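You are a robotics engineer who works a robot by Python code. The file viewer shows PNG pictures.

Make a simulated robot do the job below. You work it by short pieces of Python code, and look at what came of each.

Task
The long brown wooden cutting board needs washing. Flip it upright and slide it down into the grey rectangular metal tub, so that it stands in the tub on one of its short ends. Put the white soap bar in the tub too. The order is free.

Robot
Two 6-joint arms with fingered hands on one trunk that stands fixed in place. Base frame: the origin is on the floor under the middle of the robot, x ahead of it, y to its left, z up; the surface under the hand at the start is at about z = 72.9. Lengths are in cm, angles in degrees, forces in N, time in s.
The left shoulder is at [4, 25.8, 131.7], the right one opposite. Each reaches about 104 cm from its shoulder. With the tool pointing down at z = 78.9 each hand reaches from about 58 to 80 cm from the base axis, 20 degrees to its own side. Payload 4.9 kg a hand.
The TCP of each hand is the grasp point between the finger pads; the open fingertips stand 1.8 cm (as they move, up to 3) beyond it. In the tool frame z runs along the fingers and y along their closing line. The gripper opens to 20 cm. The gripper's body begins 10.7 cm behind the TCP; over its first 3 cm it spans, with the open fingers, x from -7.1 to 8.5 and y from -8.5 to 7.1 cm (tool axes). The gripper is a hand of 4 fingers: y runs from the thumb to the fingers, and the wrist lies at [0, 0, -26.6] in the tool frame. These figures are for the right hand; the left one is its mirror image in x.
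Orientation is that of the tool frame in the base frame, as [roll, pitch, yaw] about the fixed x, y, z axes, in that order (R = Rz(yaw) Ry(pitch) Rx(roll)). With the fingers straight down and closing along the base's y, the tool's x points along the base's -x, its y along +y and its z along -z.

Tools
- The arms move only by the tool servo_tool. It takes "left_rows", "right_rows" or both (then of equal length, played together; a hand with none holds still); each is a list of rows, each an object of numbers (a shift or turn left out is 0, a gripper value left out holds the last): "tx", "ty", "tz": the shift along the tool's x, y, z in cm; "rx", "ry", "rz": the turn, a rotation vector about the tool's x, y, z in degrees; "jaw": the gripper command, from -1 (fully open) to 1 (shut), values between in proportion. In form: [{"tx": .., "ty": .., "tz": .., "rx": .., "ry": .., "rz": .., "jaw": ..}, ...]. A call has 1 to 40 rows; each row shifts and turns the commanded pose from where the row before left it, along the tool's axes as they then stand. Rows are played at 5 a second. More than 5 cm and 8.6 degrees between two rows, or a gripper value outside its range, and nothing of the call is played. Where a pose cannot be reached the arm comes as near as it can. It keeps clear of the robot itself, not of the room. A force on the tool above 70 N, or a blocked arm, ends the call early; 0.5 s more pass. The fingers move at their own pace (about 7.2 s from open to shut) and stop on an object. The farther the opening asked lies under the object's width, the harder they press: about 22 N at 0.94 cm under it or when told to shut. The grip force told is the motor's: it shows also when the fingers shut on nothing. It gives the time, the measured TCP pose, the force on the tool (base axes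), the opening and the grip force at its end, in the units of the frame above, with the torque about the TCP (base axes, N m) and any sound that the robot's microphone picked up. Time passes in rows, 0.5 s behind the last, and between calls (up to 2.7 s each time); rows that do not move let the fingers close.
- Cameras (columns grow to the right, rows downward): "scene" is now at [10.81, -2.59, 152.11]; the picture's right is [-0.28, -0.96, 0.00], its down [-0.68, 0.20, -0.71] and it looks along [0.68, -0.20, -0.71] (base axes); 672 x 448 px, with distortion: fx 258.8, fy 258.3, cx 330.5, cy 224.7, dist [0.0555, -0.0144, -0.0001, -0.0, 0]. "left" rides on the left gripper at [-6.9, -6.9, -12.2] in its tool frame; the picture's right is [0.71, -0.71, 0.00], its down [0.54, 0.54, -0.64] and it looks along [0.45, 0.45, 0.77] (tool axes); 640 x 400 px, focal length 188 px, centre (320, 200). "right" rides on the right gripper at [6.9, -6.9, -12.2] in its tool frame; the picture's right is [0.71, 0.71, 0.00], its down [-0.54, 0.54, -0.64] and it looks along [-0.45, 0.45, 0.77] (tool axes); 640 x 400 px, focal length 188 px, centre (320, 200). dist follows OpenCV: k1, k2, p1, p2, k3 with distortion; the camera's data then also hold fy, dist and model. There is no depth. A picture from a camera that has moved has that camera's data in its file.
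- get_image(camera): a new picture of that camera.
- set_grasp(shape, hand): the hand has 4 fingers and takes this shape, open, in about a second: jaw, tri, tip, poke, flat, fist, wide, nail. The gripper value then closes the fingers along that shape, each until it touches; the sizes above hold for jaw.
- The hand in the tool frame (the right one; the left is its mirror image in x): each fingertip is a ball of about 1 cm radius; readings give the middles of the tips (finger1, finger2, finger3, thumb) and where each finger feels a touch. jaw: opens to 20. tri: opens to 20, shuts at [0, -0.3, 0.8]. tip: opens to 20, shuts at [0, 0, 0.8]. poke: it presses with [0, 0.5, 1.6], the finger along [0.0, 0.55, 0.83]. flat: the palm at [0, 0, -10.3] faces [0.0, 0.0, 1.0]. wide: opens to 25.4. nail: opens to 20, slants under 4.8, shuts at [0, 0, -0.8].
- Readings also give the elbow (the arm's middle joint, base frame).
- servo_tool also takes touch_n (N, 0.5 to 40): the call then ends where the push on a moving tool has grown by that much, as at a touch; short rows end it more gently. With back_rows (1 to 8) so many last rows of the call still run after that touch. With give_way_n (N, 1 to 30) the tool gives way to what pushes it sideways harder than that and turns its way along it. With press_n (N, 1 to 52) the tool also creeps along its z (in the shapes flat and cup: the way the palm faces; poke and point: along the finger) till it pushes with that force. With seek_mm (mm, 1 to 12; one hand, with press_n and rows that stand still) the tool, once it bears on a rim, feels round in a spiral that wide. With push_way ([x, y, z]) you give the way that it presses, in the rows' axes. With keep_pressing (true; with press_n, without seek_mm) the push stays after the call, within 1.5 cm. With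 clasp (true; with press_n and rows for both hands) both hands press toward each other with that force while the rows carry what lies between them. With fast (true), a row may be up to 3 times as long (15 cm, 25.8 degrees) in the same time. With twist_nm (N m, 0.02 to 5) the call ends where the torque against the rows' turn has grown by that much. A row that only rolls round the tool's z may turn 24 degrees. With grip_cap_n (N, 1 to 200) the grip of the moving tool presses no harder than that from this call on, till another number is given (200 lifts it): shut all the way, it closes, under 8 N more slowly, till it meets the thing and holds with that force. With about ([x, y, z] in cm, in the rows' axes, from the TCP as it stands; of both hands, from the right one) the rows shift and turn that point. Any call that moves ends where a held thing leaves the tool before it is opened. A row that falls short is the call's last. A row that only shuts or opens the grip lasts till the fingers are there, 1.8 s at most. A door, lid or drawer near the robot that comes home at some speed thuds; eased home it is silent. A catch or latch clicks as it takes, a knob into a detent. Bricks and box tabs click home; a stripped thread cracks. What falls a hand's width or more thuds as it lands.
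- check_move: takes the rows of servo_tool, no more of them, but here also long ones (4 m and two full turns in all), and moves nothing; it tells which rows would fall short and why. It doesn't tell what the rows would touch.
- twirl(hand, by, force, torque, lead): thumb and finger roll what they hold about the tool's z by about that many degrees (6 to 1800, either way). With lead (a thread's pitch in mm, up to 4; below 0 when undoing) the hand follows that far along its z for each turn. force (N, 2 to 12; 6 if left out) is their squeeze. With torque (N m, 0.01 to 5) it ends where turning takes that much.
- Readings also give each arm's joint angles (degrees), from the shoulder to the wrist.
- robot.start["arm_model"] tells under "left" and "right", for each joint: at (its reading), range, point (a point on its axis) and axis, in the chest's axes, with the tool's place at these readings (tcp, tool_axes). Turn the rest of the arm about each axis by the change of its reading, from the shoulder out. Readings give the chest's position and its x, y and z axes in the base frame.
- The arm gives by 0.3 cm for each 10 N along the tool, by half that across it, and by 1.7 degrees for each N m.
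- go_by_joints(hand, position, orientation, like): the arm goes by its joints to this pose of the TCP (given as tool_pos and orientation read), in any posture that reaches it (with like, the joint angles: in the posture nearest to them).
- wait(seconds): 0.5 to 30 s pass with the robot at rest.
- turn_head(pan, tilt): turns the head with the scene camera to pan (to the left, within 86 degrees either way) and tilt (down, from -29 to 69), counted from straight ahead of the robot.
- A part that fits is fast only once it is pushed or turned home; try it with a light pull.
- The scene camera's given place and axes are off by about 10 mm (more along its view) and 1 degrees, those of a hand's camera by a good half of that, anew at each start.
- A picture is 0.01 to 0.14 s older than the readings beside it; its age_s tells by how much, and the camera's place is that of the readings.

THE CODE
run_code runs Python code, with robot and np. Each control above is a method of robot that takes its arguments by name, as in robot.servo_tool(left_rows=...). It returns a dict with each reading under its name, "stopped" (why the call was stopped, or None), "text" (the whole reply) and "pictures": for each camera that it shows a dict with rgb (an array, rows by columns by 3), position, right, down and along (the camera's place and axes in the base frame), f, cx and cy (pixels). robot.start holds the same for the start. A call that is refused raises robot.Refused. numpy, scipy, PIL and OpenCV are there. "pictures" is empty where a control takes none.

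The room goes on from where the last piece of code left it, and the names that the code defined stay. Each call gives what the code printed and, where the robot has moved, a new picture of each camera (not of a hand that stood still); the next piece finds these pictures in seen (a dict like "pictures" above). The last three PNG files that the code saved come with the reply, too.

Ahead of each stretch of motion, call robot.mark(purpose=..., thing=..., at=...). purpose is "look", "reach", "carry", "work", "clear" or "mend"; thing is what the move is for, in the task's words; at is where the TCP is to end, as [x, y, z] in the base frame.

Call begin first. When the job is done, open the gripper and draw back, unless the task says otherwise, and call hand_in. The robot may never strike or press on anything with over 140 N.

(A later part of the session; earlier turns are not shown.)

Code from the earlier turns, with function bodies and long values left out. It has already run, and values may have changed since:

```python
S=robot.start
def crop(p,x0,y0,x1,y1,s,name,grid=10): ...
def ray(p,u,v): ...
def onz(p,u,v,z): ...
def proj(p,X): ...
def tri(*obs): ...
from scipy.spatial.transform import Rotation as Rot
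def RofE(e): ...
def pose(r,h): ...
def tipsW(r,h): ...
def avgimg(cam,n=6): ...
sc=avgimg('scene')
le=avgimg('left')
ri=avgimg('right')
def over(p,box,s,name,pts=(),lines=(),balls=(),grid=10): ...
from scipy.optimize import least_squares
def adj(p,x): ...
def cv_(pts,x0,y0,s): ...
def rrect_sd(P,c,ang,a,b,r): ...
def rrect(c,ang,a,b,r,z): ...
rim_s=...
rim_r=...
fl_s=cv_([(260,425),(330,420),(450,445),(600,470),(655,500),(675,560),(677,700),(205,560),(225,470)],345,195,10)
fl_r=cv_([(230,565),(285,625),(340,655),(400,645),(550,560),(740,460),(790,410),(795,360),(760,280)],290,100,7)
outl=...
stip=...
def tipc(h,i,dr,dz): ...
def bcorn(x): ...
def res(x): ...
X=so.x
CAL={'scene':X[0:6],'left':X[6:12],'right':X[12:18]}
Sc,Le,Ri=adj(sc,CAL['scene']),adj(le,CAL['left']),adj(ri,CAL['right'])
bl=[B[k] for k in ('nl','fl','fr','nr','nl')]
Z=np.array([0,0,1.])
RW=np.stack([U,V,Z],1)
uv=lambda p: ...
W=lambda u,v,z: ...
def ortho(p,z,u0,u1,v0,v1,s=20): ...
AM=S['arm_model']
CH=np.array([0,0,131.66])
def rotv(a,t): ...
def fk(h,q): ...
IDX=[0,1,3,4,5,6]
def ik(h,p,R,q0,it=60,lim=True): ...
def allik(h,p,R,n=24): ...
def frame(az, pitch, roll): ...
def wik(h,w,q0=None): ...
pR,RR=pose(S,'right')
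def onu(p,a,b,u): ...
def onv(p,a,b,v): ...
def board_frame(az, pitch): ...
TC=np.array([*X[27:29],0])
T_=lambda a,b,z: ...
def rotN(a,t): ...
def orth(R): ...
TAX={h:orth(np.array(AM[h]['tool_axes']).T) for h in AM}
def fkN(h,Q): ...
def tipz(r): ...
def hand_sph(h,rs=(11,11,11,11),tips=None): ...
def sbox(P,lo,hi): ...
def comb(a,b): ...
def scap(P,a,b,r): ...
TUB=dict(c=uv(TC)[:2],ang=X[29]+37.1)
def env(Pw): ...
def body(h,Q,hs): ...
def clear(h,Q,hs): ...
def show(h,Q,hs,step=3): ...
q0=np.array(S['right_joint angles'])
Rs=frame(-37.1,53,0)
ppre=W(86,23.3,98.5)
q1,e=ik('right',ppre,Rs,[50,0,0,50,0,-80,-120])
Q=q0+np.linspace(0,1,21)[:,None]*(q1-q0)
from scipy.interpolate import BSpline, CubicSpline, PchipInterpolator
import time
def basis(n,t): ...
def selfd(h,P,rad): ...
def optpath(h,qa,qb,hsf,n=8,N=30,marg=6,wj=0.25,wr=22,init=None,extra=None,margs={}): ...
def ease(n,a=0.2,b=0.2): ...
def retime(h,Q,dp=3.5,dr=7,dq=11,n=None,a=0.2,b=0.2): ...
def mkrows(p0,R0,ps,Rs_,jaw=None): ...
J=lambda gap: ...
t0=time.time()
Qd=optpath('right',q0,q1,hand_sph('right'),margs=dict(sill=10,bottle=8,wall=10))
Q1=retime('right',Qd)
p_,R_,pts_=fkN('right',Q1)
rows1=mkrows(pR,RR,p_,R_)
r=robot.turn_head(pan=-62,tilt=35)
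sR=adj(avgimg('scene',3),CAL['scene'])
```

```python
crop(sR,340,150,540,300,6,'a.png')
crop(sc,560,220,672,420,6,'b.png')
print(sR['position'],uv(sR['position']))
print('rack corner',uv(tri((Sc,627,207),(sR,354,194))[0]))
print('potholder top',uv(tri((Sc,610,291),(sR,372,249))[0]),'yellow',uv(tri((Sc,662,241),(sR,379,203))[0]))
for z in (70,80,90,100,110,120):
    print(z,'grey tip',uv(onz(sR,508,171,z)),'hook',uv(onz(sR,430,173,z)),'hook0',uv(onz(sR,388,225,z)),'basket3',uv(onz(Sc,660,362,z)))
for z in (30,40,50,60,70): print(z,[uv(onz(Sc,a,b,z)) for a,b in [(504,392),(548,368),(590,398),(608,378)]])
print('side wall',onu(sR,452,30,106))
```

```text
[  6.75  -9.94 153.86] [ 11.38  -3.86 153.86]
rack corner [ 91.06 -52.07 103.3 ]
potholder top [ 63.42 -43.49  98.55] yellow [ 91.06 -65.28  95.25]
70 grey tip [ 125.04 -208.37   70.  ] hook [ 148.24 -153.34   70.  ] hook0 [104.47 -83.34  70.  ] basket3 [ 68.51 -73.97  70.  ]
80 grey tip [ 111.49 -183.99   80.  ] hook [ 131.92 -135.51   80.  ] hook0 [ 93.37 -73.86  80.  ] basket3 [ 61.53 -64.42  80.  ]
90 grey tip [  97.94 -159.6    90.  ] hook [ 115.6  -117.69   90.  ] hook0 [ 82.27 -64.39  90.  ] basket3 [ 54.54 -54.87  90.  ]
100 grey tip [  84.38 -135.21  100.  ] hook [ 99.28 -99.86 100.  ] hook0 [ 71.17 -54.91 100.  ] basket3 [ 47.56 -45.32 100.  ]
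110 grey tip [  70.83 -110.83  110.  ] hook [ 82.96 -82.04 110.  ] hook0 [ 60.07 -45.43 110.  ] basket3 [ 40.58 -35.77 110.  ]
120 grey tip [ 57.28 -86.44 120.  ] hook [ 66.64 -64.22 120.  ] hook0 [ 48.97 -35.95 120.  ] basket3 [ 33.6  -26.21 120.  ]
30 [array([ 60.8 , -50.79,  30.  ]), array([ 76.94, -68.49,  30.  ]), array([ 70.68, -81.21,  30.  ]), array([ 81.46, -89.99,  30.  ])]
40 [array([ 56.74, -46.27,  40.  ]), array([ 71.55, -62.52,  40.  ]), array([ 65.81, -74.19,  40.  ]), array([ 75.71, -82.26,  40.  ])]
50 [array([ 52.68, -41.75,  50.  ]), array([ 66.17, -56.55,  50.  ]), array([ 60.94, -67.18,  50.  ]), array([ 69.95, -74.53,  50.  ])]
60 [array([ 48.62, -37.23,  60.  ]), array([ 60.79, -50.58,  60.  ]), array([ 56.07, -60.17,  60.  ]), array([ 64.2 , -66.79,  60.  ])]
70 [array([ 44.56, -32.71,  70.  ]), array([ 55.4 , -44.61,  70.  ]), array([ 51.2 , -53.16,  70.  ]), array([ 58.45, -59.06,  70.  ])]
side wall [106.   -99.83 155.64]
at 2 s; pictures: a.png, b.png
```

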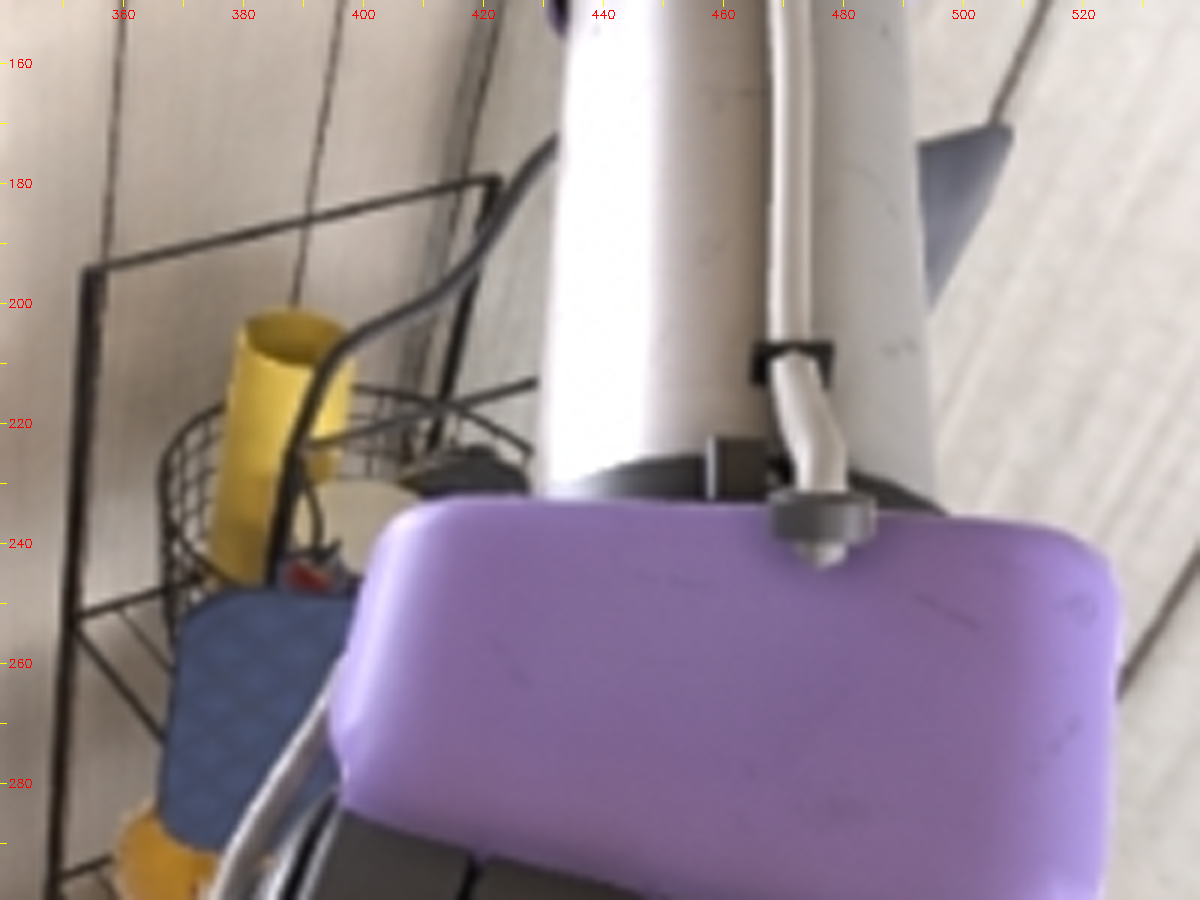

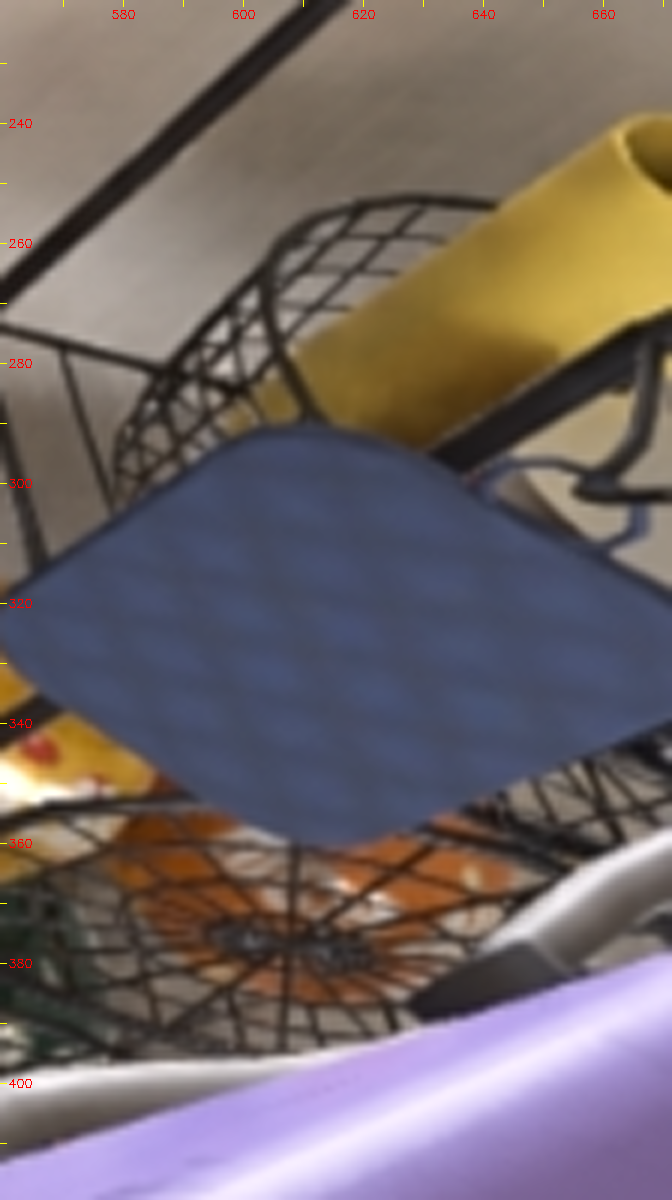

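```python
_env=env
def env(Pw):
    D=_env(Pw);D['rack']=np.minimum(D['rack'],sbox(Pw@RW,(48,-100,0),(106,-42,105)));return D
hs=hand_sph('right')
tt=np.linspace(0,1,16)[:,None]
def f(x):
    qv=q0.copy();qv[IDX]=x[:6];qw=q0.copy();qw[IDX]=x[6:]
    Q=np.vstack([q0+tt*(qv-q0),((1-tt)**2*qv+2*tt*(1-tt)*qw+tt**2*q1)[1:]])
    P,rad,p,R,pts=body('right',Q,hs);D=env(P)
    r=[np.diff(p,axis=0).ravel(),15*np.diff(R,axis=0).ravel(),0.25*np.diff(Q,axis=0).ravel()]
    for k,d in D.items(): r.append(4*np.maximum(dict(sill=10,bottle=8,wall=9,rack=8,tub=7).get(k,6)-(d-rad),0).max(1))
    r.append([3*max(0,qv[5]+20),3*max(0,qv[1]-70)])
    return np.concatenate(r)
s=least_squares(f,np.r_[Q1[18][IDX],Q1[26][IDX]]);qv=q0.copy();qv[IDX]=s.x[:6]
Q=q0+tt*(qv-q0);show('right',Q,hs,1);print(clear('right',Q,hs))
Qd=optpath('right',qv,q1,hs,margs=dict(sill=10,bottle=8,wall=10));Q1b=retime('right',Qd);show('right',Q1b,hs,2)
```

```text
0 [ -9. 116.   0. 101. -93.  91.  96.] [ 72.2 -14.8 112.1] az -109 pit 90 sill 15.1
1 [-10. 113.   0. 103. -88.  83.  89.] [ 71.1 -11.2 109.5] az 61 pit 82 bottle 13.5
2 [-12. 110.   0. 105. -82.  75.  82.] [ 69.9  -7.5 107.6] az 61 pit 74 bottle 13.5
3 [-13. 107.   0. 106. -76.  67.  75.] [ 68.6  -3.8 106.3] az 60 pit 66 rack 12.8
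4 [-14. 103.   0. 108. -71.  59.  68.] [ 67.5  -0.3 105.6] az 59 pit 58 tub 10.4
5 [-15. 100.   0. 110. -65.  51.  61.] [ 66.5   2.9 105.4] az 58 pit 50 tub 9.3
6 [-16.  97.   0. 112. -60.  44.  54.] [ 65.8   5.7 105.6] az 55 pit 43 tub 8.2
7 [-17.  94.   0. 113. -54.  36.  47.] [ 65.5   8.  106.2] az 53 pit 35 tub 7.6
8 [-18.  91.   0. 115. -48.  28.  40.] [ 65.4   9.8 106.9] az 49 pit 29 tub 7.4
9 [-19.  88.   0. 117. -43.  20.  33.] [ 65.7  11.1 107.5] az 45 pit 23 tub 7.6
10 [-20.  85.   0. 119. -37.  12.  26.] [ 66.3  11.8 108. ] az 40 pit 19 rack 7.9
11 [-21.  82.   0. 120. -31.   5.  19.] [ 67.   12.  108.2] az 35 pit 15 tub 7.7
12 [-22.  79.   0. 122. -26.  -3.  12.] [ 67.8  11.6 108. ] az 30 pit 13 tub 7.4
13 [-23.  76.   0. 124. -20. -11.   5.] [ 68.5  10.9 107.3] az 24 pit 12 tub 7.1
14 [-24.  73.   0. 126. -14. -19.  -2.] [ 69.    9.7 106.2] az 18 pit 12 tub 7.0
15 [-25.  70.   0. 127.  -9. -27.  -9.] [ 69.3   8.3 104.7] az 12 pit 14 tub 7.5
{'tub': 7.0, 'rack': 7.8}
0 [-25.  69.   0. 128.  -7. -28. -12.] [ 69.4   8.2 104.7] az 11 pit 14 rack 7.5
2 [-22.  59.   0. 128.   2. -33. -29.] [ 70.2   7.9 104.3] az 7 pit 14 rack 6.7
4 [-16.  46.   0. 127.  13. -42. -50.] [ 71.5   8.2 103.5] az 1 pit 16 tub 8.7
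6 [ -7.  31.   0. 124.  20. -56. -71.] [ 73.3   9.9 102.4] az -4 pit 21 tub 8.7
8 [  3.  17.   0. 119.  22. -71. -87.] [ 75.4  12.9 101.2] az -8 pit 28 tub 7.2
10 [ 13.   7.   0. 111.  19. -84. -98.] [ 77.4  16.  100. ] az -13 pit 36 tub 6.8
12 [  23.    1.    0.  100.   15.  -94. -105.] [79.6 18.8 99. ] az -19 pit 44 tub 6.4
14 [  33.   -2.    0.   86.   11. -100. -110.] [82.3 21.2 98.2] az -28 pit 50 tub 6.0
16 [  42.   -2.    0.   73.    8. -101. -114.] [85.3 23.  98.3] az -36 pit 53 sink 5.9
17 [  44.   -2.    0.   70.    7. -100. -114.] [86.  23.3 98.5] az -37 pit 53 sink 6.0
at 2 s; pictures: none, as the robot has not moved
```

```python
def brief(r,hands=('right',)):
    print('t',r['time'],'stopped',r['stopped'])
    for h in hands:
        p,R=pose(r,h);z=R[:,2]
        print(h,'uvz',uv(p),'az %.1f pit %.1f'%(np.degrees(np.arctan2(z[1],z[0])),-np.degrees(np.arcsin(np.clip(z[2],-1,1)))))
    for l in r['text'].split('\n'):
        if any(l.startswith(h) for h in hands) or not l.startswith(('left','right','chest','head','time')): print('  ',l)
robot.mark(purpose='reach',thing='white soap bar',at=[float(x) for x in W(93.8,23.3,89.1)])
robot.turn_head(pan=-20,tilt=45)
r=robot.set_grasp(shape='tri',hand='right');brief(r)
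tips_tri=np.array(r['right_fingertips'])
print(clear('right',q0+tt*(qv-q0),hand_sph('right',tips=tips_tri)))
pv,Rv,_=fkN('right',qv[None])
try:
    r=robot.go_by_joints(hand='right',position=[float(x) for x in pv[0]],orientation=[float(x) for x in Rot.from_matrix(Rv[0]).as_euler('xyz',degrees=True)],like=[float(x) for x in qv])
    brief(r)
except robot.Refused as e: print('refused',e)
```

```text
t 3.9 stopped None
right uvz [ 72.27 -14.82 111.95] az -112.7 pit 90.0
   right_tool_pos: [48.7, -55.41, 111.95]
   right_orientation: [-180.0, 0.0, 157.3]
   right_wrist_force: [-0.5, 0.3, 0.4]
   right_torque: [-0.01, -0.04, -0.01]
   right_finger_gap: 19.97
   right_grasp_force: 0.0
   right_shape: tri
   right_fingertips: [[10.84, 0.0, 0.77], [0.02, 10.98, 0.77], [-10.95, -0.06, 0.79], [-0.04, -10.99, 0.81]]
   right_joint angles: [-9.4, 115.6, 0.0, 101.2, -93.4, 90.6, 96.3]
   right_elbow: [10.08, -59.57, 146.9]
{'tub': 7.1, 'rack': 7.8}
t 8.1 stopped None
right uvz [ 69.25   8.35 104.7 ] az 12.4 pit 13.8
   right_tool_pos: [60.27, -35.11, 104.7]
   right_orientation: [-161.1, 75.4, -148.1]
   right_wrist_force: [0.4, 0.0, 0.7]
   right_torque: [-0.02, -0.02, -0.01]
   right_finger_gap: 19.97
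   right_grasp_force: 0.1
   right_shape: tri
   right_fingertips: [[11.01, -0.03, 0.77], [0.02, 10.98, 0.77], [-10.95, -0.06, 0.79], [-0.04, -10.99, 0.81]]
   right_joint angles: [-25.3, 70.3, 0.0, 127.4, -8.9, -26.5, -8.4]
   right_elbow: [1.68, -60.85, 119.13]
at 8 s; pictures: scene, right
```

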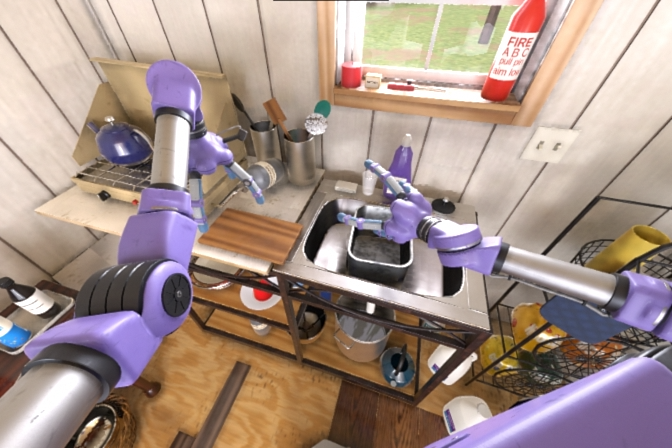

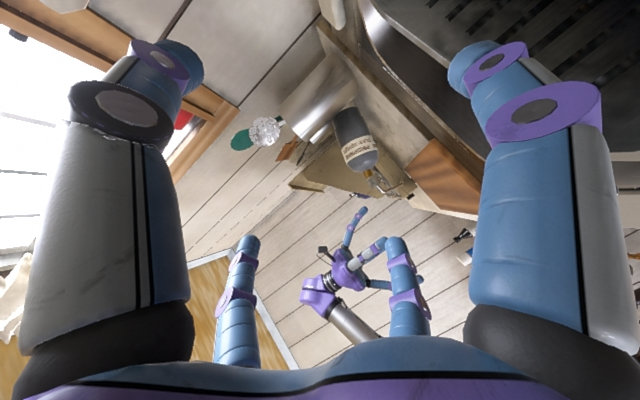

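```python
VIEWS={}
def snap(name,cams=('scene','right'),n=3):
    VIEWS[name]={c:avgimg(c,n) for c in cams};VIEWS[name]['r']=r
    return [adj(VIEWS[name][c],CAL[c]) for c in cams]
s1,r1=snap('via')
Q1b=retime('right',Qd,a=0.12,b=0.25)
p_,R_,_=fkN('right',Q1b);p_[-1]=ppre;R_[-1]=Rs
rows=mkrows(*pose(r,'right'),p_,R_,jaw=J(11))
c=robot.check_move(right_rows=rows)['text'];print(c)
if c.startswith('every row'):
    r=robot.servo_tool(right_rows=rows);brief(r)
    s2,r2=snap('presoap')
    soapL=[W(93.3,18,88.4),W(98.1,18,88.4),W(98.1,26.8,88.4),W(93.3,26.8,88.4),W(93.3,18,88.4)]
    circ=lambda u,v,z,rad:[W(u+rad*np.cos(t),v+rad*np.sin(t),z) for t in np.linspace(0,2*np.pi,30)]
    print(proj(r2,np.array(soapL)))
    over(r2,(180,60,460,300),4,'a.png',lines=[soapL,circ(96.2,13.6,86.3,2),circ(96.2,13.6,94.6,3)],balls=[(t,1) for t in tipsW(r,'right')])
    over(r1,(380,110,500,240),8,'b.png',lines=[bl])
```

```text
every row is in reach
right fingertips at the last pose, as now bent (base frame): [[76.4, -42.4, 97.9], [76.1, -28.4, 91.2], [89.6, -24.9, 97.8], [90.0, -38.9, 104.5]]
t 12.2 stopped None
right uvz [85.91 23.26 98.57] az -37.4 pit 52.9
   right_tool_pos: [82.55, -33.27, 98.57]
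   right_orientation: [-142.9, -0.3, -127.0]
   right_wrist_force: [0.0, -0.5, -0.7]
   right_torque: [-0.04, -0.02, 0.01]
   right_finger_gap: 10.98
   right_grasp_force: 0.1
   right_shape: tri
   right_fingertips: [[6.36, 0.04, 0.77], [-0.05, 6.42, 0.76], [-6.37, -0.02, 0.81], [0.06, -6.5, 0.81]]
   right_joint angles: [43.8, -2.4, 0.0, 69.5, 6.8, -100.0, -114.7]
   right_elbow: [32.08, -23.98, 106.75]
   right joints allow a turn about the tool's z of: [280.0, -50.0]
[[359.21 103.21]
 [335.81  71.9 ]
 [288.55 125.24]
 [307.39 152.71]
 [359.21 103.21]]
at 12 s; pictures: scene, right, a.png, b.png
```

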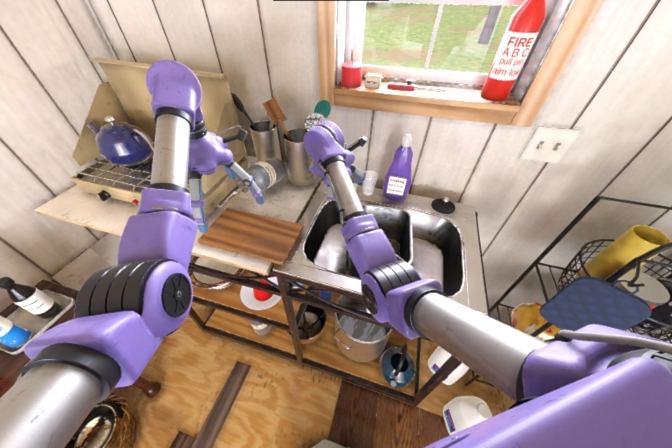

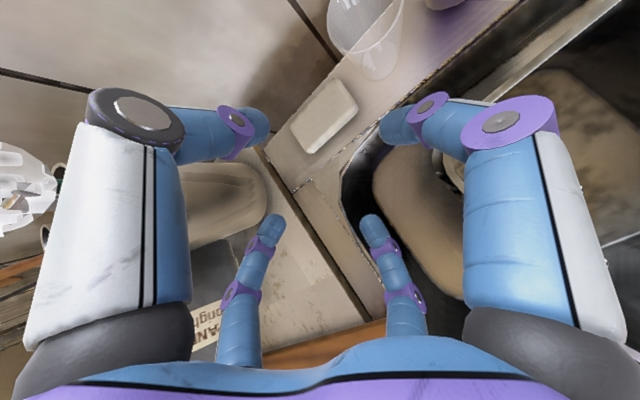

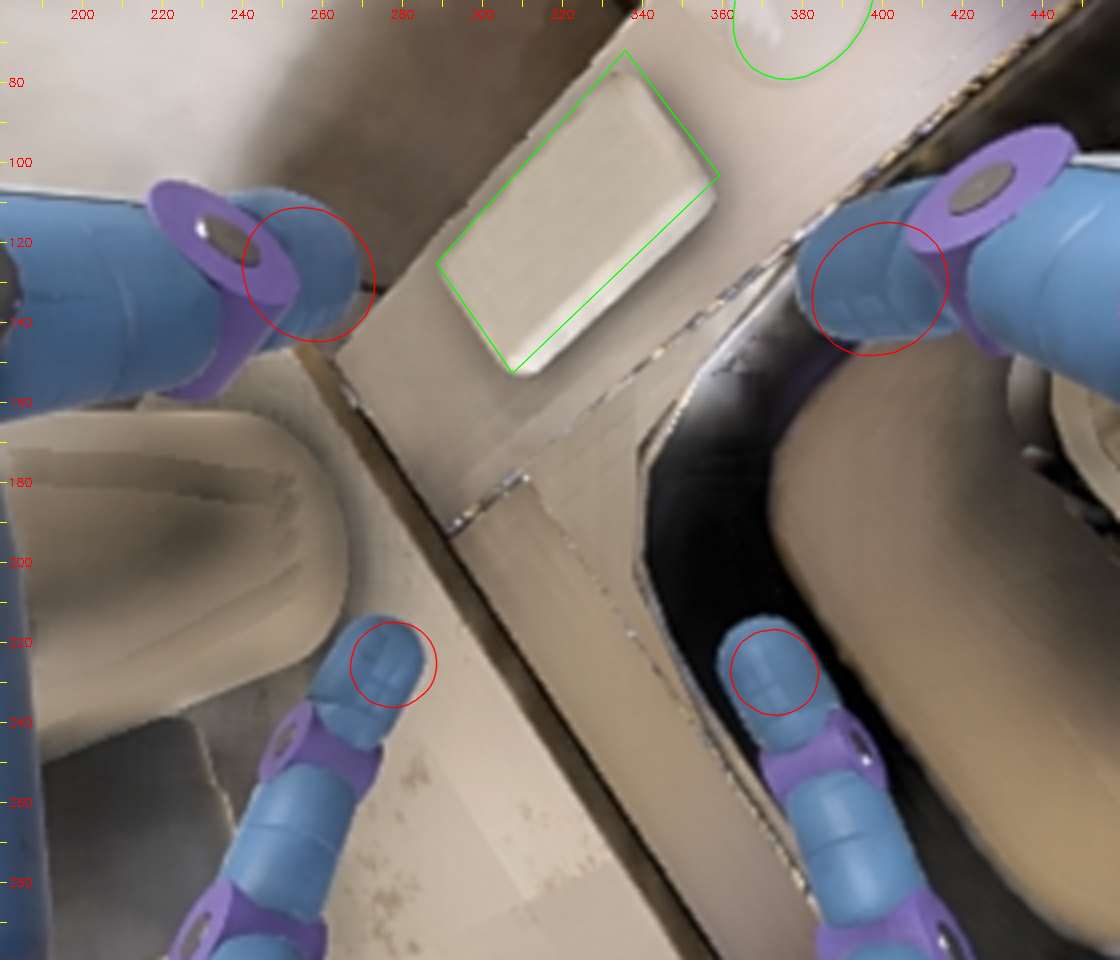

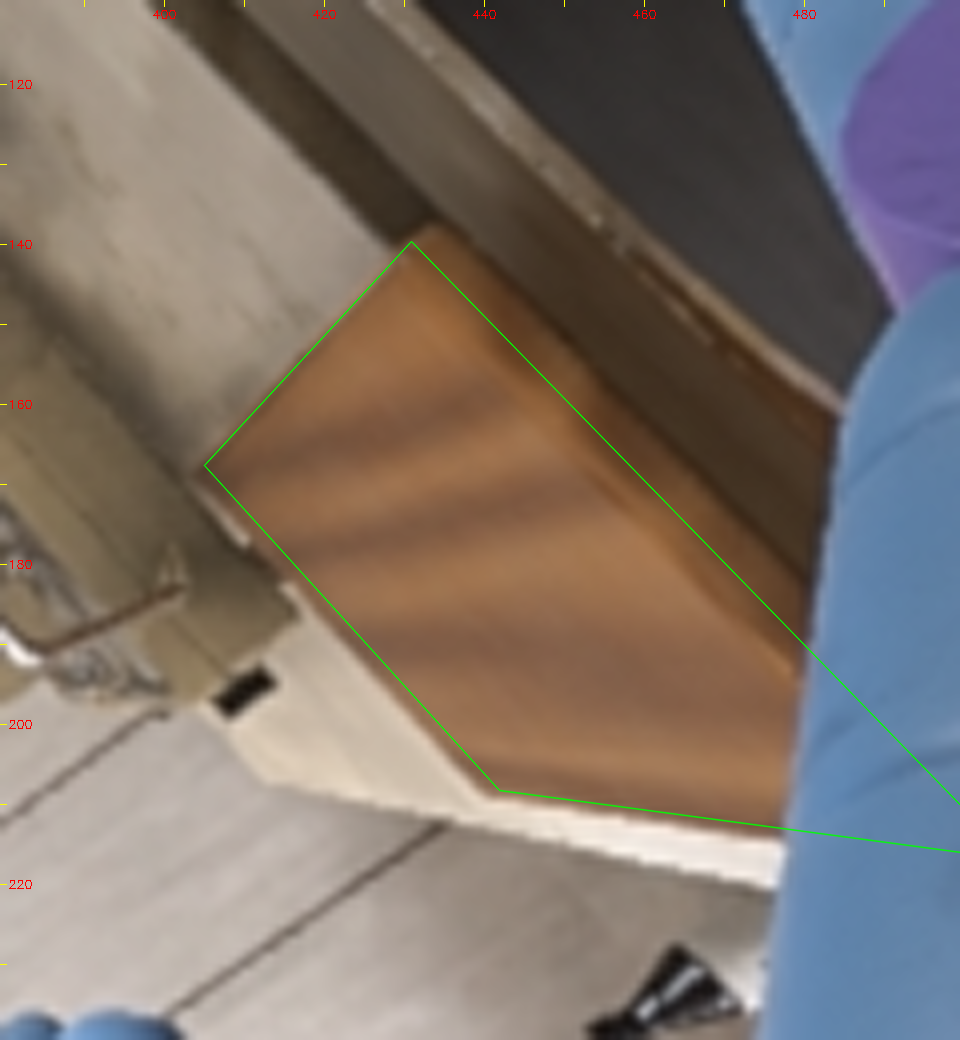

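```python
R2=VIEWS['presoap']['right'];R1=VIEWS['via']['right']
crop(R2,240,0,420,200,6,'a.png',10)
crop(R2,60,60,600,400,2.5,'b.png',10)
crop(R1,270,0,440,300,4,'c.png',10)
```

```text
at 12 s; pictures: a.png, b.png, c.png
```

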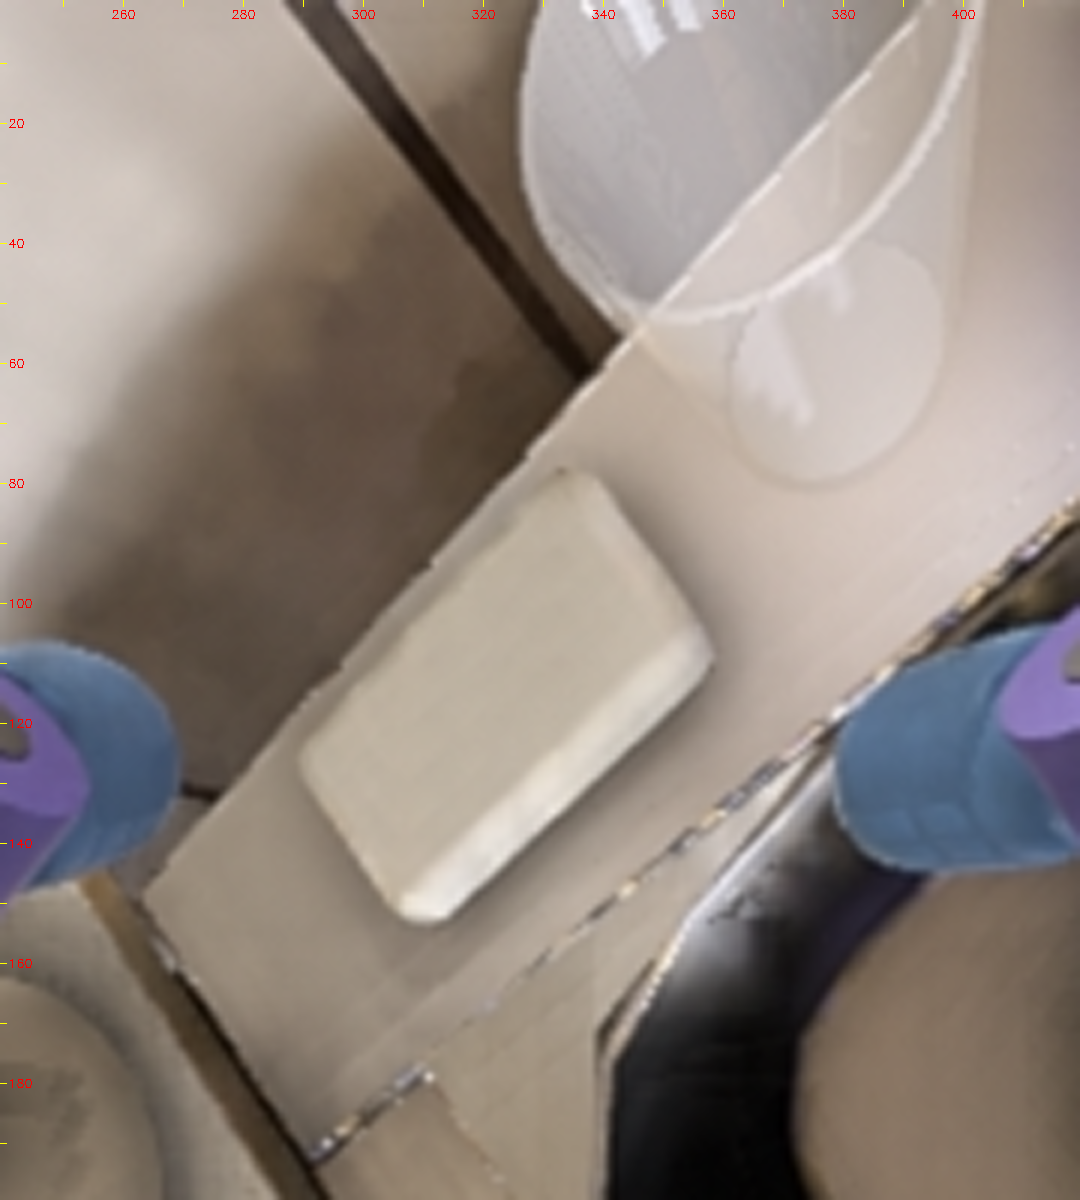

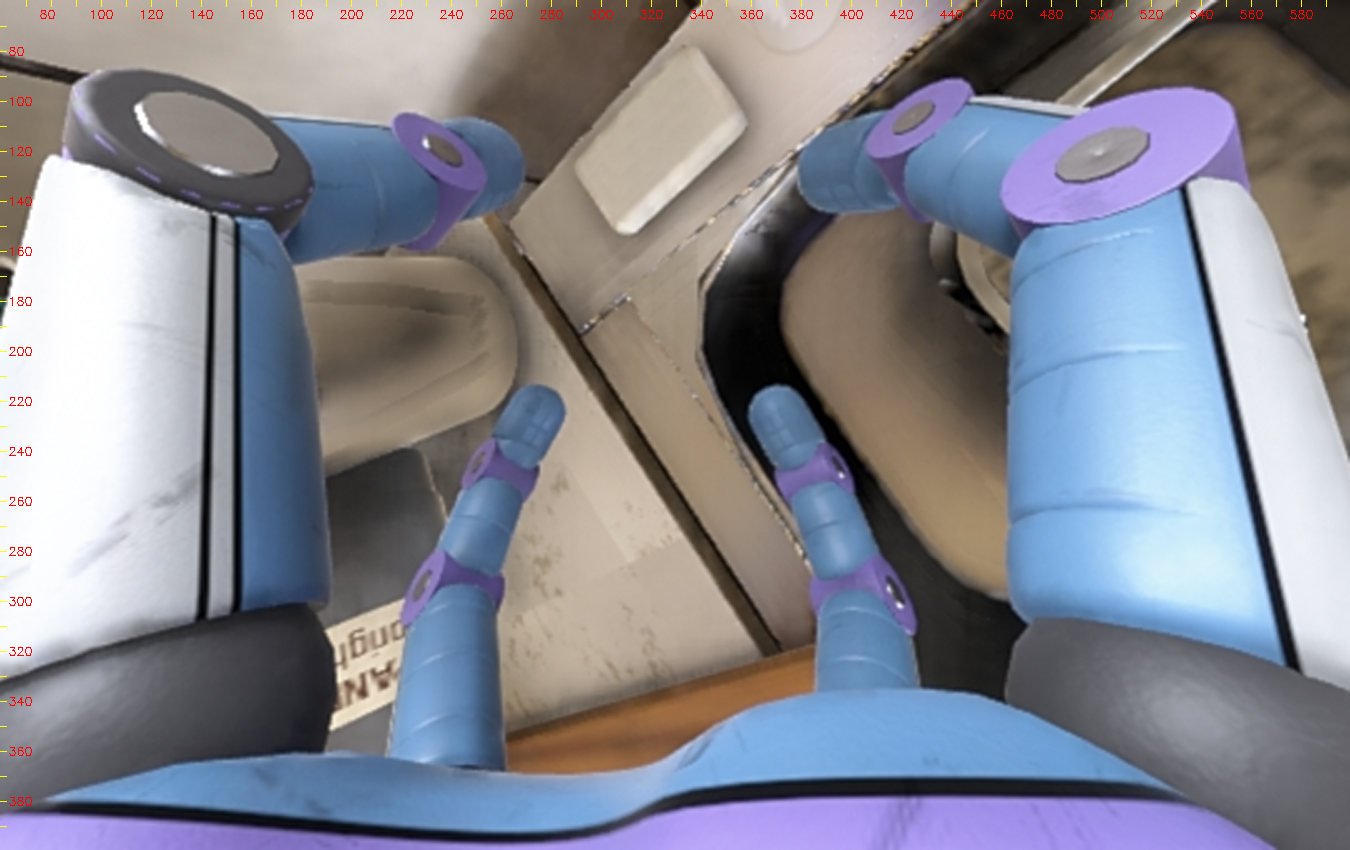

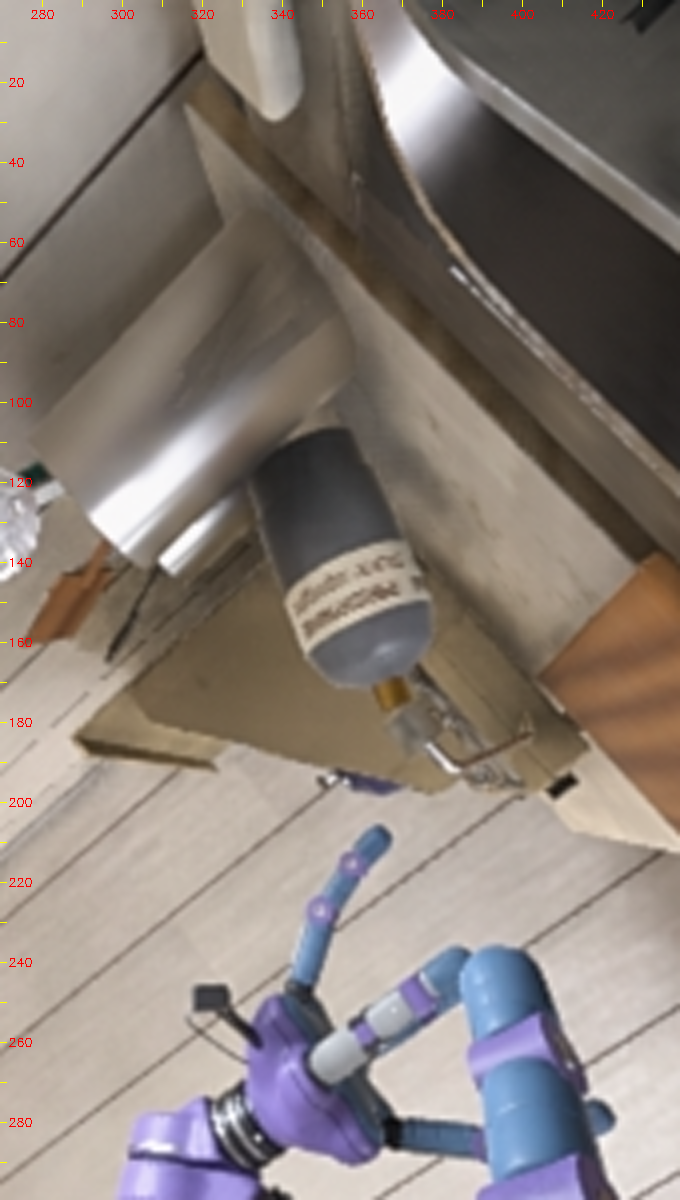

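```python
sRraw=adj(sR,np.r_[0,0,0,-CAL['scene'][3:]]);sRraw['position']=sR['position']-np.stack([sRraw['right'],sRraw['down'],sRraw['along']],1)@CAL['scene'][:3]
RAW={'s':(sc,0),'l':(le,6),'r':(ri,12),'r1':(R1,12),'r2':(R2,12),'sR':(sRraw,0)}
shared2=[[('s',462.3,203.3),('r',223.5,169),('sR',266.5,238)],[('s',459.2,210.2),('r',229,160.5)],[('s',339,168.5),('r',313,277),('r1',315.5,25.3)],[('s',302.5,259),('l',435,52)],[('s',278.5,267.5),('l',412.5,113.5)],
 [('r2',263.3,148.5),('s',338,178)],[('r2',310.5,179),('r1',358,44)],[('s',235.5,202),('l',212,115),('r',442,292),('r1',402,183)]]
soap_sil={'r2':cv_([(565,468),(598,480),(650,550),(712,645),(700,690),(580,800),(445,918),(405,918),(350,840),(300,765),(330,710),(440,595)],240,0,6),
 'r1':cv_([(203,20),(225,72),(262,117),(285,120),(302,92),(301,30)],270,0,4),
 's':cv_([(260,286),(400,314),(520,345),(515,410),(455,476),(330,452),(198,410),(215,345)],335,160,14),
 'r':cv_([(540,325),(630,410),(712,500),(712,558),(630,595),(550,612),(480,560)],280,220,14)}
cupT={'r2':cv_([(520,120),(540,220),(610,300),(680,318),(780,285),(880,200),(960,70)],240,0,6),'r':cv_([(120,560),(200,635),(300,648),(400,620),(428,570),(300,488)],280,220,14),'s':cv_([(590,220),(700,165),(822,225)],335,160,14)}
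cupB={'r2':cv_([(730,400),(760,470),(820,487),(900,445),(945,340)],240,0,6),'s':cv_([(595,470),(670,520),(745,480)],335,160,14),'r':cv_([(230,190),(320,158),(395,195)],280,220,14)}
tipo2={3:cv_([(50,640),(130,668),(180,760)],240,0,6),0:cv_([(835,770),(870,700)],240,0,6),2:cv_([(540,385),(565,410),(515,393)],60,60,2.5),1:cv_([(775,385),(748,410),(800,397)],60,60,2.5)}
rP=VIEWS['presoap']['r']
def sil(C,u,v,c,ang,half,rr):
    o,d=ray(C,u,v);o=uv(o);d=uv(d);t=(c-o)@d+np.linspace(-7,7,281);P=o+t[:,None]*d-c
    P=P@rotv([0,0,1],ang);return (sbox(P,-(half-rr),half-rr)-rr).min()
def res2(x):
    C={k:adj(p,x[i:i+6]) for k,(p,i) in RAW.items()}
    dr,dz,rad=x[18:21];r=[]
    r+=list(x[0:6]/[0.7,0.7,1.2,0.7,0.7,0.7])+list(x[6:12]/[.5,.5,.9,.5,.5,.5])+list(x[12:18]/[.5,.5,.9,.5,.5,.5])+[dr/0.05,dz/0.2,(rad-1)/0.1]
    for h,i,u,v in stip: r+=list((proj(C['s'],tipc(h,i,dr,dz))[0]-[u,v])/0.6)
    r+=list((proj(C['r1'],tipc('left',0,dr,dz))[0]-[363.7,208.8])/0.8)
    for h in outl:
        for i,L in outl[h].items():
            Xc=tipc(h,i,dr,dz)
            for u,v in L:
                o,d=ray(C[h[0]],u,v);r.append((np.linalg.norm(np.cross(Xc-o,d))-rad)/0.12)
    for i,L in tipo2.items():
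        Xc=tipsW(rP,'right')[i]+dz*pose(rP,'right')[1][:,2]
        for u,v in L:
            o,d=ray(C['r2'],u,v);r.append((np.linalg.norm(np.cross(Xc-o,d))-rad)/0.12)
    zs=[]
    for ob in shared2:
        A=np.zeros((3,3));b=np.zeros(3)
        for c,u,v in ob:
            o,d=ray(C[c],u,v);M=(np.eye(3)-np.outer(d,d))*(6 if c=='r2' else 1);A+=M;b+=M@o
        Xc=np.linalg.solve(A,b);zs.append(Xc[2])
        for c,u,v in ob: r+=list((proj(C[c],Xc)[0]-[u,v])/0.9)
    deck=x[36];r+=[(zs[3]-deck)/0.2,(zs[5]-deck)/0.2,(zs[6]-deck)/0.2,(zs[2]-x[37])/0.2,(zs[4]-x[37])/0.2]
    Bc=bcorn(x[21:27])
    for c,k,u,v in [('s','nl',213,233.7),('s','fl',241.5,203.5),('s','fr',315.8,223.5),('s','nr',294.3,259.5),('l','nl',276,170.5),('r','fl',428,285.5),('r1','nl',440,209),('r1','fl',403.5,169.5)]:
        r+=list((proj(C[c],Bc[k])[0]-[u,v])/0.8)
    for c,k,u,v in [('r1','fr',433.5,137),('s','nr',293.8,262),('r','nr',471,223.3),('r','fr',408,241.5)]:
        r+=list((proj(C[c],np.r_[Bc[k][:2],x[37]])[0]-[u,v])/0.8)
    for c,u,v,z in [('l',221,109,x[26]),('l',221,68,x[26]),('l',291,0,x[26]),('l',426,0,x[26]),('l',435,62,x[26]),('l',417,89,x[26]),('r1',479,193,x[26]),('r1',453,169,x[26]),('r1',480,183,x[37]),('r1',460,163.5,x[37]),('r1',477,214.5,x[26])]:
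        r.append(rrect_sd(onz(C[c],u,v,z),x[21:23],x[23],x[24]/2,x[25]/2,0)/0.2)
    for c,L in (('s',rim_s),('r',rim_r)):
        r+=list(rrect_sd([onz(C[c],u,v,x[33]) for u,v in L],x[27:29],x[29],x[30],x[31],x[32])/0.25)
    for c,L in (('s',fl_s),('r',fl_r)):
        r+=list(rrect_sd([onz(C[c],u,v,x[35]) for u,v in L],x[27:29],x[29],x[30]-x[34],x[31]-x[34],x[32]-x[34])/0.35)
    su,sv,sa,hu,hv,hz,rr=x[38:45]
    for c,L in soap_sil.items():
        for u,v in L: r.append(sil(C[c],u,v,np.array([su,sv,deck+hz]),sa,np.array([hu,hv,hz]),rr)/(0.12 if c=='r2' else 0.3))
    cu,cv,r0,r1_,cz=x[45:50]
    for Dd,z,rad_ in ((cupT,cz,r1_),(cupB,deck,r0)):
        for c,L in Dd.items():
            for u,v in L:
                P=uv(onz(C[c],u,v,z));r.append((np.hypot(P[0]-cu,P[1]-cv)-rad_)/(0.12 if c=='r2' else 0.35))
    return np.array(r)
so=least_squares(res2,np.r_[X,86.3,87.4,95.7,22.4,0,2.4,4.3,1.05,0.5,96.2,13.6,2,3,94.6],loss='soft_l1',max_nfev=25,diff_step=None);X2=so.x
print('cams',X2[:18].reshape(3,6),'tip',X2[18:21]);print('board',X2[21:27],uv([*X2[21:23],0]));print('tub',X2[27:36]);print('deck,table',X2[36:38]);print('soap',X2[38:45]);print('cup',X2[45:]);print(np.sqrt(np.mean(so.fun**2)))
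print('sd',np.sqrt(np.diag(np.linalg.inv(so.jac.T@so.jac)))[21:])
CAL={'scene':X2[0:6],'left':X2[6:12],'right':X2[12:18]}
Cc={k:adj(p,X2[i:i+6]) for k,(p,i) in RAW.items()}
for ob in shared2: 
    a,b=tri(*[(Cc[c],u,v) for c,u,v in ob]);print(uv(a),b)
def intool(C,rr,u,v,axis,val):
    p,R=pose(rr,'right');o,d=ray(C,u,v);o=R.T@(o-p);d=R.T@d;return o+d*(val-o[axis])/d[axis]
print('cam in tool',pose(rP,'right')[1].T@(Cc['r2']['position']-pose(rP,'right')[0]))
for w1,w2 in ((1.15,1.05),(1.35,1.2)):
  print('gap11 f1 mid',intool(Cc['r2'],rP,500.5,121,1,-w1),'dist',intool(Cc['r2'],rP,424.5,106,1,-w2),'f3 mid',intool(Cc['r2'],rP,228,294,1,-w1),'dist',intool(Cc['r2'],rP,250.5,244.5,1,-w2))
  print('gap20 f1 mid',intool(Cc['r'],S,533,110,1,-w1),'dist',intool(Cc['r'],S,491,62,1,-w2),'f3 mid',intool(Cc['r'],S,222,302,1,-w1),'dist',intool(Cc['r'],S,234,261,1,-w2))
print('basin edge',[uv(onz(Cc['r2'],a,b,X2[36])) for a,b in [(375,130),(355,152),(342,176),(341,200),(358,242)]])
```

```text
cams [[ 0.62 -0.75  0.63 -0.26  0.18  0.13]
 [-0.02  0.38 -1.21  0.14  0.11  0.85]
 [-0.1   0.38  1.15  0.04 -0.32 -0.44]] tip [ 0.02 -0.08  1.05]
board [75.65  0.07 52.87 29.37 16.6  89.06] [60.3  45.69  0.  ]
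tub [ 60.7  -39.98 -31.11  12.78   9.55   4.07  89.41   0.71  73.93]
deck,table [86.58 87.81]
soap [95.4  22.6  -0.79  2.61  4.41  1.13  0.85]
cup [95.9  13.7   2.05  2.93 95.07]
0.57699791998191
sd [0.1  0.12 0.29 0.2  0.14 0.11 0.12 0.08 0.52 0.1  0.08 0.29 0.14 0.18
 0.34 0.15 0.1  0.13 0.08 1.36 0.14 0.11 0.12 0.29 0.12 0.09 0.07 0.06
 0.15]
[ 95.42 -15.35  90.12] [0.11, 0.06, 0.06]
[ 95.57 -15.45  86.63] [0.11, 0.11]
[105.24  35.17  87.58] [0.01, 0.1, 0.11]
[54.59 29.76 86.57] [0.06, 0.06]
[48.43 34.78 87.71] [0.12, 0.12]
[99.64 33.63 86.55] [0.04, 0.04]
[90.42 29.46 86.67] [0.0, 0.0]
[65.17 60.1  92.39] [0.2, 0.22, 0.16, 0.09]
cam in tool [  5.98  -6.4  -11.49]
gap11 f1 mid [ 8.62 -1.15 -5.36] dist [ 7.93 -1.05 -1.16] f3 mid [-8.92 -1.15 -5.36] dist [-8.27 -1.05 -1.2 ]
gap20 f1 mid [ 9.22 -1.15 -6.07] dist [10.48 -1.05 -2.3 ] f3 mid [-8.74 -1.15 -6.16] dist [-10.    -1.05  -2.31]
gap11 f1 mid [ 8.52 -1.35 -5.59] dist [ 7.88 -1.2  -1.45] f3 mid [-8.35 -1.35 -5.6 ] dist [-7.87 -1.2  -1.49]
gap20 f1 mid [ 9.1  -1.35 -6.29] dist [10.35 -1.2  -2.57] f3 mid [-8.15 -1.35 -6.37] dist [-9.53 -1.2  -2.58]
basin edge [array([89.88, 18.37, 86.58]), array([89.33, 21.88, 86.58]), array([87.86, 25.2 , 86.58]), array([85.21, 27.36, 86.58]), array([78.9 , 28.85, 86.58])]
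at 12 s; pictures: none, as the robot has not moved
```

```python
DECK,TABLE,BTOP=86.58,87.8,89.06
TC=np.array([*X2[27:29],0]);TA=np.array([np.cos(np.radians(X2[29])),np.sin(np.radians(X2[29])),0]);TB=np.cross(Z,TA)
TUB=dict(c=uv(TC)[:2],ang=X2[29]+37.1)
def env(Pw):
    P=Pw@RW;z=P[...,2];D={}
    D['wall']=105.3-P[...,0]
    D['sill']=sbox(P,(99,-40,114),(110,36,200))
    out=rrect_sd(P,np.array([74.8,3.5]),0,24.9,30.3,0);bas=rrect_sd(P,np.array([72.4,3.7]),0,17.2,24.6,7.5)
    D['sink']=np.minimum(comb(np.maximum(out,-bas),z-DECK),comb(out,z-73.9))
    D['table']=np.minimum(sbox(P,(48.4,34.8,86),(106,140,TABLE)),sbox(P,(50,34,0),(106,140,86.5)))
    D['tub']=comb(np.abs(rrect_sd(P,TUB['c'],TUB['ang'],12.78,9.55,4.07))-0.5,z-89.4)
    D['cup']=comb(np.hypot(P[...,0]-95.9,P[...,1]-13.7)-(2.05+0.88*np.clip((z-DECK)/8.5,0,1)),z-95.07)
    D['bottle']=np.minimum(sbox(P,(93,-1.8,86),(100,8.3,102)),scap(P,(96.3,3.2,100),(96.3,3.2,110),3.3))
    D['plug']=sbox(P,(91,-20,86),(100,-11,90.8))
    D['holder']=np.minimum(scap(P,(98.5,43,88),(98.5,43,103),6.5),scap(P,(95.5,35,111),(98,33,116),5))
    D['gas']=np.minimum(np.minimum(scap(P,(65.2,60.1,92.4),(66.9,53,99),0.6),scap(P,(68.5,52.5,99),(76,52.5,97.5),1.8)),scap(P,(81,53,96),(93,53,93),5.3))
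    D['stove']=np.minimum(sbox(P,(56,63,87),(100,125,97)),sbox(P,(66,62,87),(100,125,125)))
    D['rack']=np.minimum(sbox(P,(58,-100,0),(106,-47,125)),sbox(P,(48,-100,0),(106,-42,105)))
    return D
def hand_sph(h,gap=20):
    s=[];mx=1 if h=='right' else -1;r_=1+gap/2
    a3=np.radians(np.interp(r_,[1,6.4,9.3,11],[-60,-34,-10,13]));a2=np.radians(np.interp(r_,[1,6.4,9.3,11],[-40,-9,6,18]))
    t=np.array([r_,0.8]);dj=t-2.75*np.array([np.sin(a3),np.cos(a3)]);mj=dj-4.15*np.array([np.sin(a2),np.cos(a2)]);b=np.array([5.8,-11.2])
    for d in [(mx,0),(0,1),(-mx,0),(0,-1)]:
        for q,rad in ((t,1.04),((t+dj)/2,1.04),(dj,1.3),((dj+mj)/2,1.15),(mj,1.5),((mj+b)/2,1.3)): s.append([q[0]*d[0],q[0]*d[1],q[1],rad])
    for a in range(0,360,45): s.append([5.2*np.cos(np.radians(a)),5.2*np.sin(np.radians(a)),-12.7,2.1])
    s+=[[0,0,-16,5.7],[0,0,-21,4],[0,0,-26.6,6],[mx*7.3,-7.3,-13,2.3],[mx*5.5,-5.5,-15.5,2]]
    return np.array(s)
def cpath(keys,n,a=0.25,b=0.3,w=None):
    # smooth path through key poses [(p,R)..]; returns n poses (first key left out)
    P=np.array([k[0] for k in keys]);R0=keys[0][1];rv=np.array([Rot.from_matrix(R0.T@k[1]).as_rotvec() for k in keys])
    d=np.hypot(np.linalg.norm(np.diff(P,axis=0),axis=1),25*np.linalg.norm(np.diff(rv,axis=0),axis=1)) if w is None else np.array(w,float)
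    s=np.r_[0,np.cumsum(d)]/d.sum();t=np.clip(ease(n,a,b),0,1)
    return PchipInterpolator(s,P)(t),R0@Rot.from_rotvec(PchipInterpolator(s,rv)(t)).as_matrix()
def ikpath(h,q,ps,Rs_):
    Q=[];E=0
    for p,R in zip(ps,Rs_):
        q,e=ik(h,p,R,q);Q.append(q.copy());E=max(E,e)
    if E>0.1: print('IK err',E)
    return np.array(Q)
Rg=frame(-37.5,42,-45)
def tcp_for(mid,R,gap):
    r_=1+gap/2;return mid-R@np.array([-r_/2,r_/2,0.8])
pg=tcp_for(W(94.5,23.1,87.75),Rg,15.2)
pa=tcp_for(W(92.6,23.1,89.4),Rg,15.2)
print(uv(pg),uv(pa))
ps,Rr=cpath([pose(r,'right'),(pa,Rg)],11)
Q=ikpath('right',np.array(r['right_joint angles']),np.vstack([ps,pg]),list(Rr)+[Rg])
show('right',Q,hand_sph('right',15.2),1);print(clear('right',Q,hand_sph('right',15.2)))
rows=mkrows(*pose(r,'right'),ps,Rr,jaw=J(15.2))
print(robot.check_move(right_rows=rows)['text'])
```

```text
[97.97 23.08 92.8 ] [96.07 23.08 94.45]
0 [  44.   -2.    0.   69.    6.  -99. -117.] [86.3 23.3 98.4] az -38 pit 52 cup 5.7
1 [  44.   -2.    0.   67.    5.  -97. -121.] [87.2 23.2 98.1] az -38 pit 52 cup 4.6
2 [  45.   -2.    0.   65.    3.  -94. -126.] [88.3 23.2 97.6] az -39 pit 50 cup 3.3
3 [  46.   -1.    0.   63.    0.  -91. -132.] [89.4 23.2 97.2] az -39 pit 49 cup 2.4
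4 [  46.   -1.    0.   60.   -1.  -87. -137.] [90.5 23.2 96.7] az -39 pit 48 cup 2.1
5 [  47.   -0.    0.   57.   -3.  -84. -142.] [91.7 23.2 96.2] az -39 pit 47 cup 2.2
6 [  48.    0.    0.   55.   -5.  -80. -147.] [92.8 23.1 95.8] az -39 pit 45 cup 2.3
7 [  49.    0.    0.   52.   -7.  -77. -153.] [93.9 23.1 95.3] az -38 pit 44 sink 2.2
8 [  50.    1.    0.   49.   -9.  -73. -157.] [95.  23.1 94.9] az -38 pit 43 sink 2.0
9 [  51.    1.    0.   47.  -10.  -71. -161.] [95.7 23.1 94.6] az -38 pit 42 cup 1.8
10 [  51.    1.    0.   46.  -11.  -70. -162.] [96.1 23.1 94.5] az -38 pit 42 cup 1.3
11 [  56.    2.    0.   35.  -14.  -63. -162.] [98.  23.1 92.8] az -37 pit 42 sink 0.1
{'wall': 1.6, 'sill': 3.8, 'sink': 0.1, 'table': 3.7, 'tub': 3.5, 'cup': 0.4, 'bottle': 5.0, 'holder': 2.5}
every row is in reach
right fingertips at the last pose, as now bent (base frame): [[90.7, -45.4, 97.2], [85.9, -41.7, 90.5], [91.4, -34.6, 90.5], [96.3, -38.2, 97.2]]
at 12 s; pictures: scene
```

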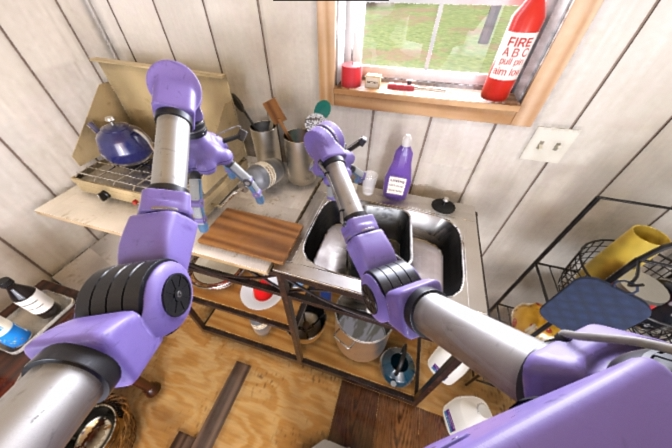

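```python
def slerp(Ra,Rb,f): return Ra@Rot.from_rotvec(f*Rot.from_matrix(Ra.T@Rb).as_rotvec()).as_matrix()
p0,R0=pose(r,'right')
ps,Rr=cpath([(p0,R0),(p0+0.38*(pa-p0)+0.5*Z,slerp(R0,Rg,0.62)),(pa,Rg)],12)
Q=ikpath('right',np.array(r['right_joint angles']),ps,Rr);print(clear('right',Q[:-3],hand_sph('right',15.2)))
r=robot.servo_tool(right_rows=mkrows(p0,R0,ps,Rr,jaw=J(15.2)));brief(r)
print(uv(tipsW(r,'right')))
s3,r3=snap('presoap2')
def rr_uv(cu,cv,ang,a,b,rad,z): return [W(*p) for p in rrect((cu,cv),ang,a,b,rad,z)]
over(r3,(130,40,510,340),3,'a.png',lines=[rr_uv(95.4,22.6,-0.8,2.61,4.41,0.85,88.1),circ(95.9,13.7,DECK,2.05),circ(95.9,13.7,95.07,2.93)],balls=[(t,1) for t in tipsW(r,'right')]+[(t+pg-pa,1) for t in tipsW(r,'right')[1:3]])
```

```text
{'wall': 6.0, 'sill': 6.2, 'sink': 3.1, 'table': 5.2, 'tub': 3.4, 'cup': 3.3, 'bottle': 5.6, 'holder': 2.0}
t 15.0 stopped None
right uvz [96.13 22.99 94.5 ] az -37.6 pit 41.9
   right_tool_pos: [90.54, -39.65, 94.5]
   right_orientation: [-141.9, -31.9, -93.6]
   right_wrist_force: [-0.9, 0.3, 0.0]
   right_torque: [0.0, 0.0, 0.04]
   right_finger_gap: 15.1
   right_grasp_force: 0.1
   right_shape: tri
   right_fingertips: [[8.58, -0.04, 0.78], [0.01, 8.62, 0.85], [-8.59, 0.04, 0.79], [0.0, -8.67, 0.8]]
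   right_joint angles: [50.8, 1.5, 0.0, 46.0, -11.0, -69.6, -162.4]
   right_elbow: [35.05, -26.96, 110.59]
   right joints allow a turn about the tool's z of: [330.0, -10.0]
[[100.75  16.94  98.53]
 [ 92.66  16.89  89.42]
 [ 92.67  29.04  89.41]
 [100.85  29.11  98.51]]
at 15 s; pictures: scene, right, a.png
```

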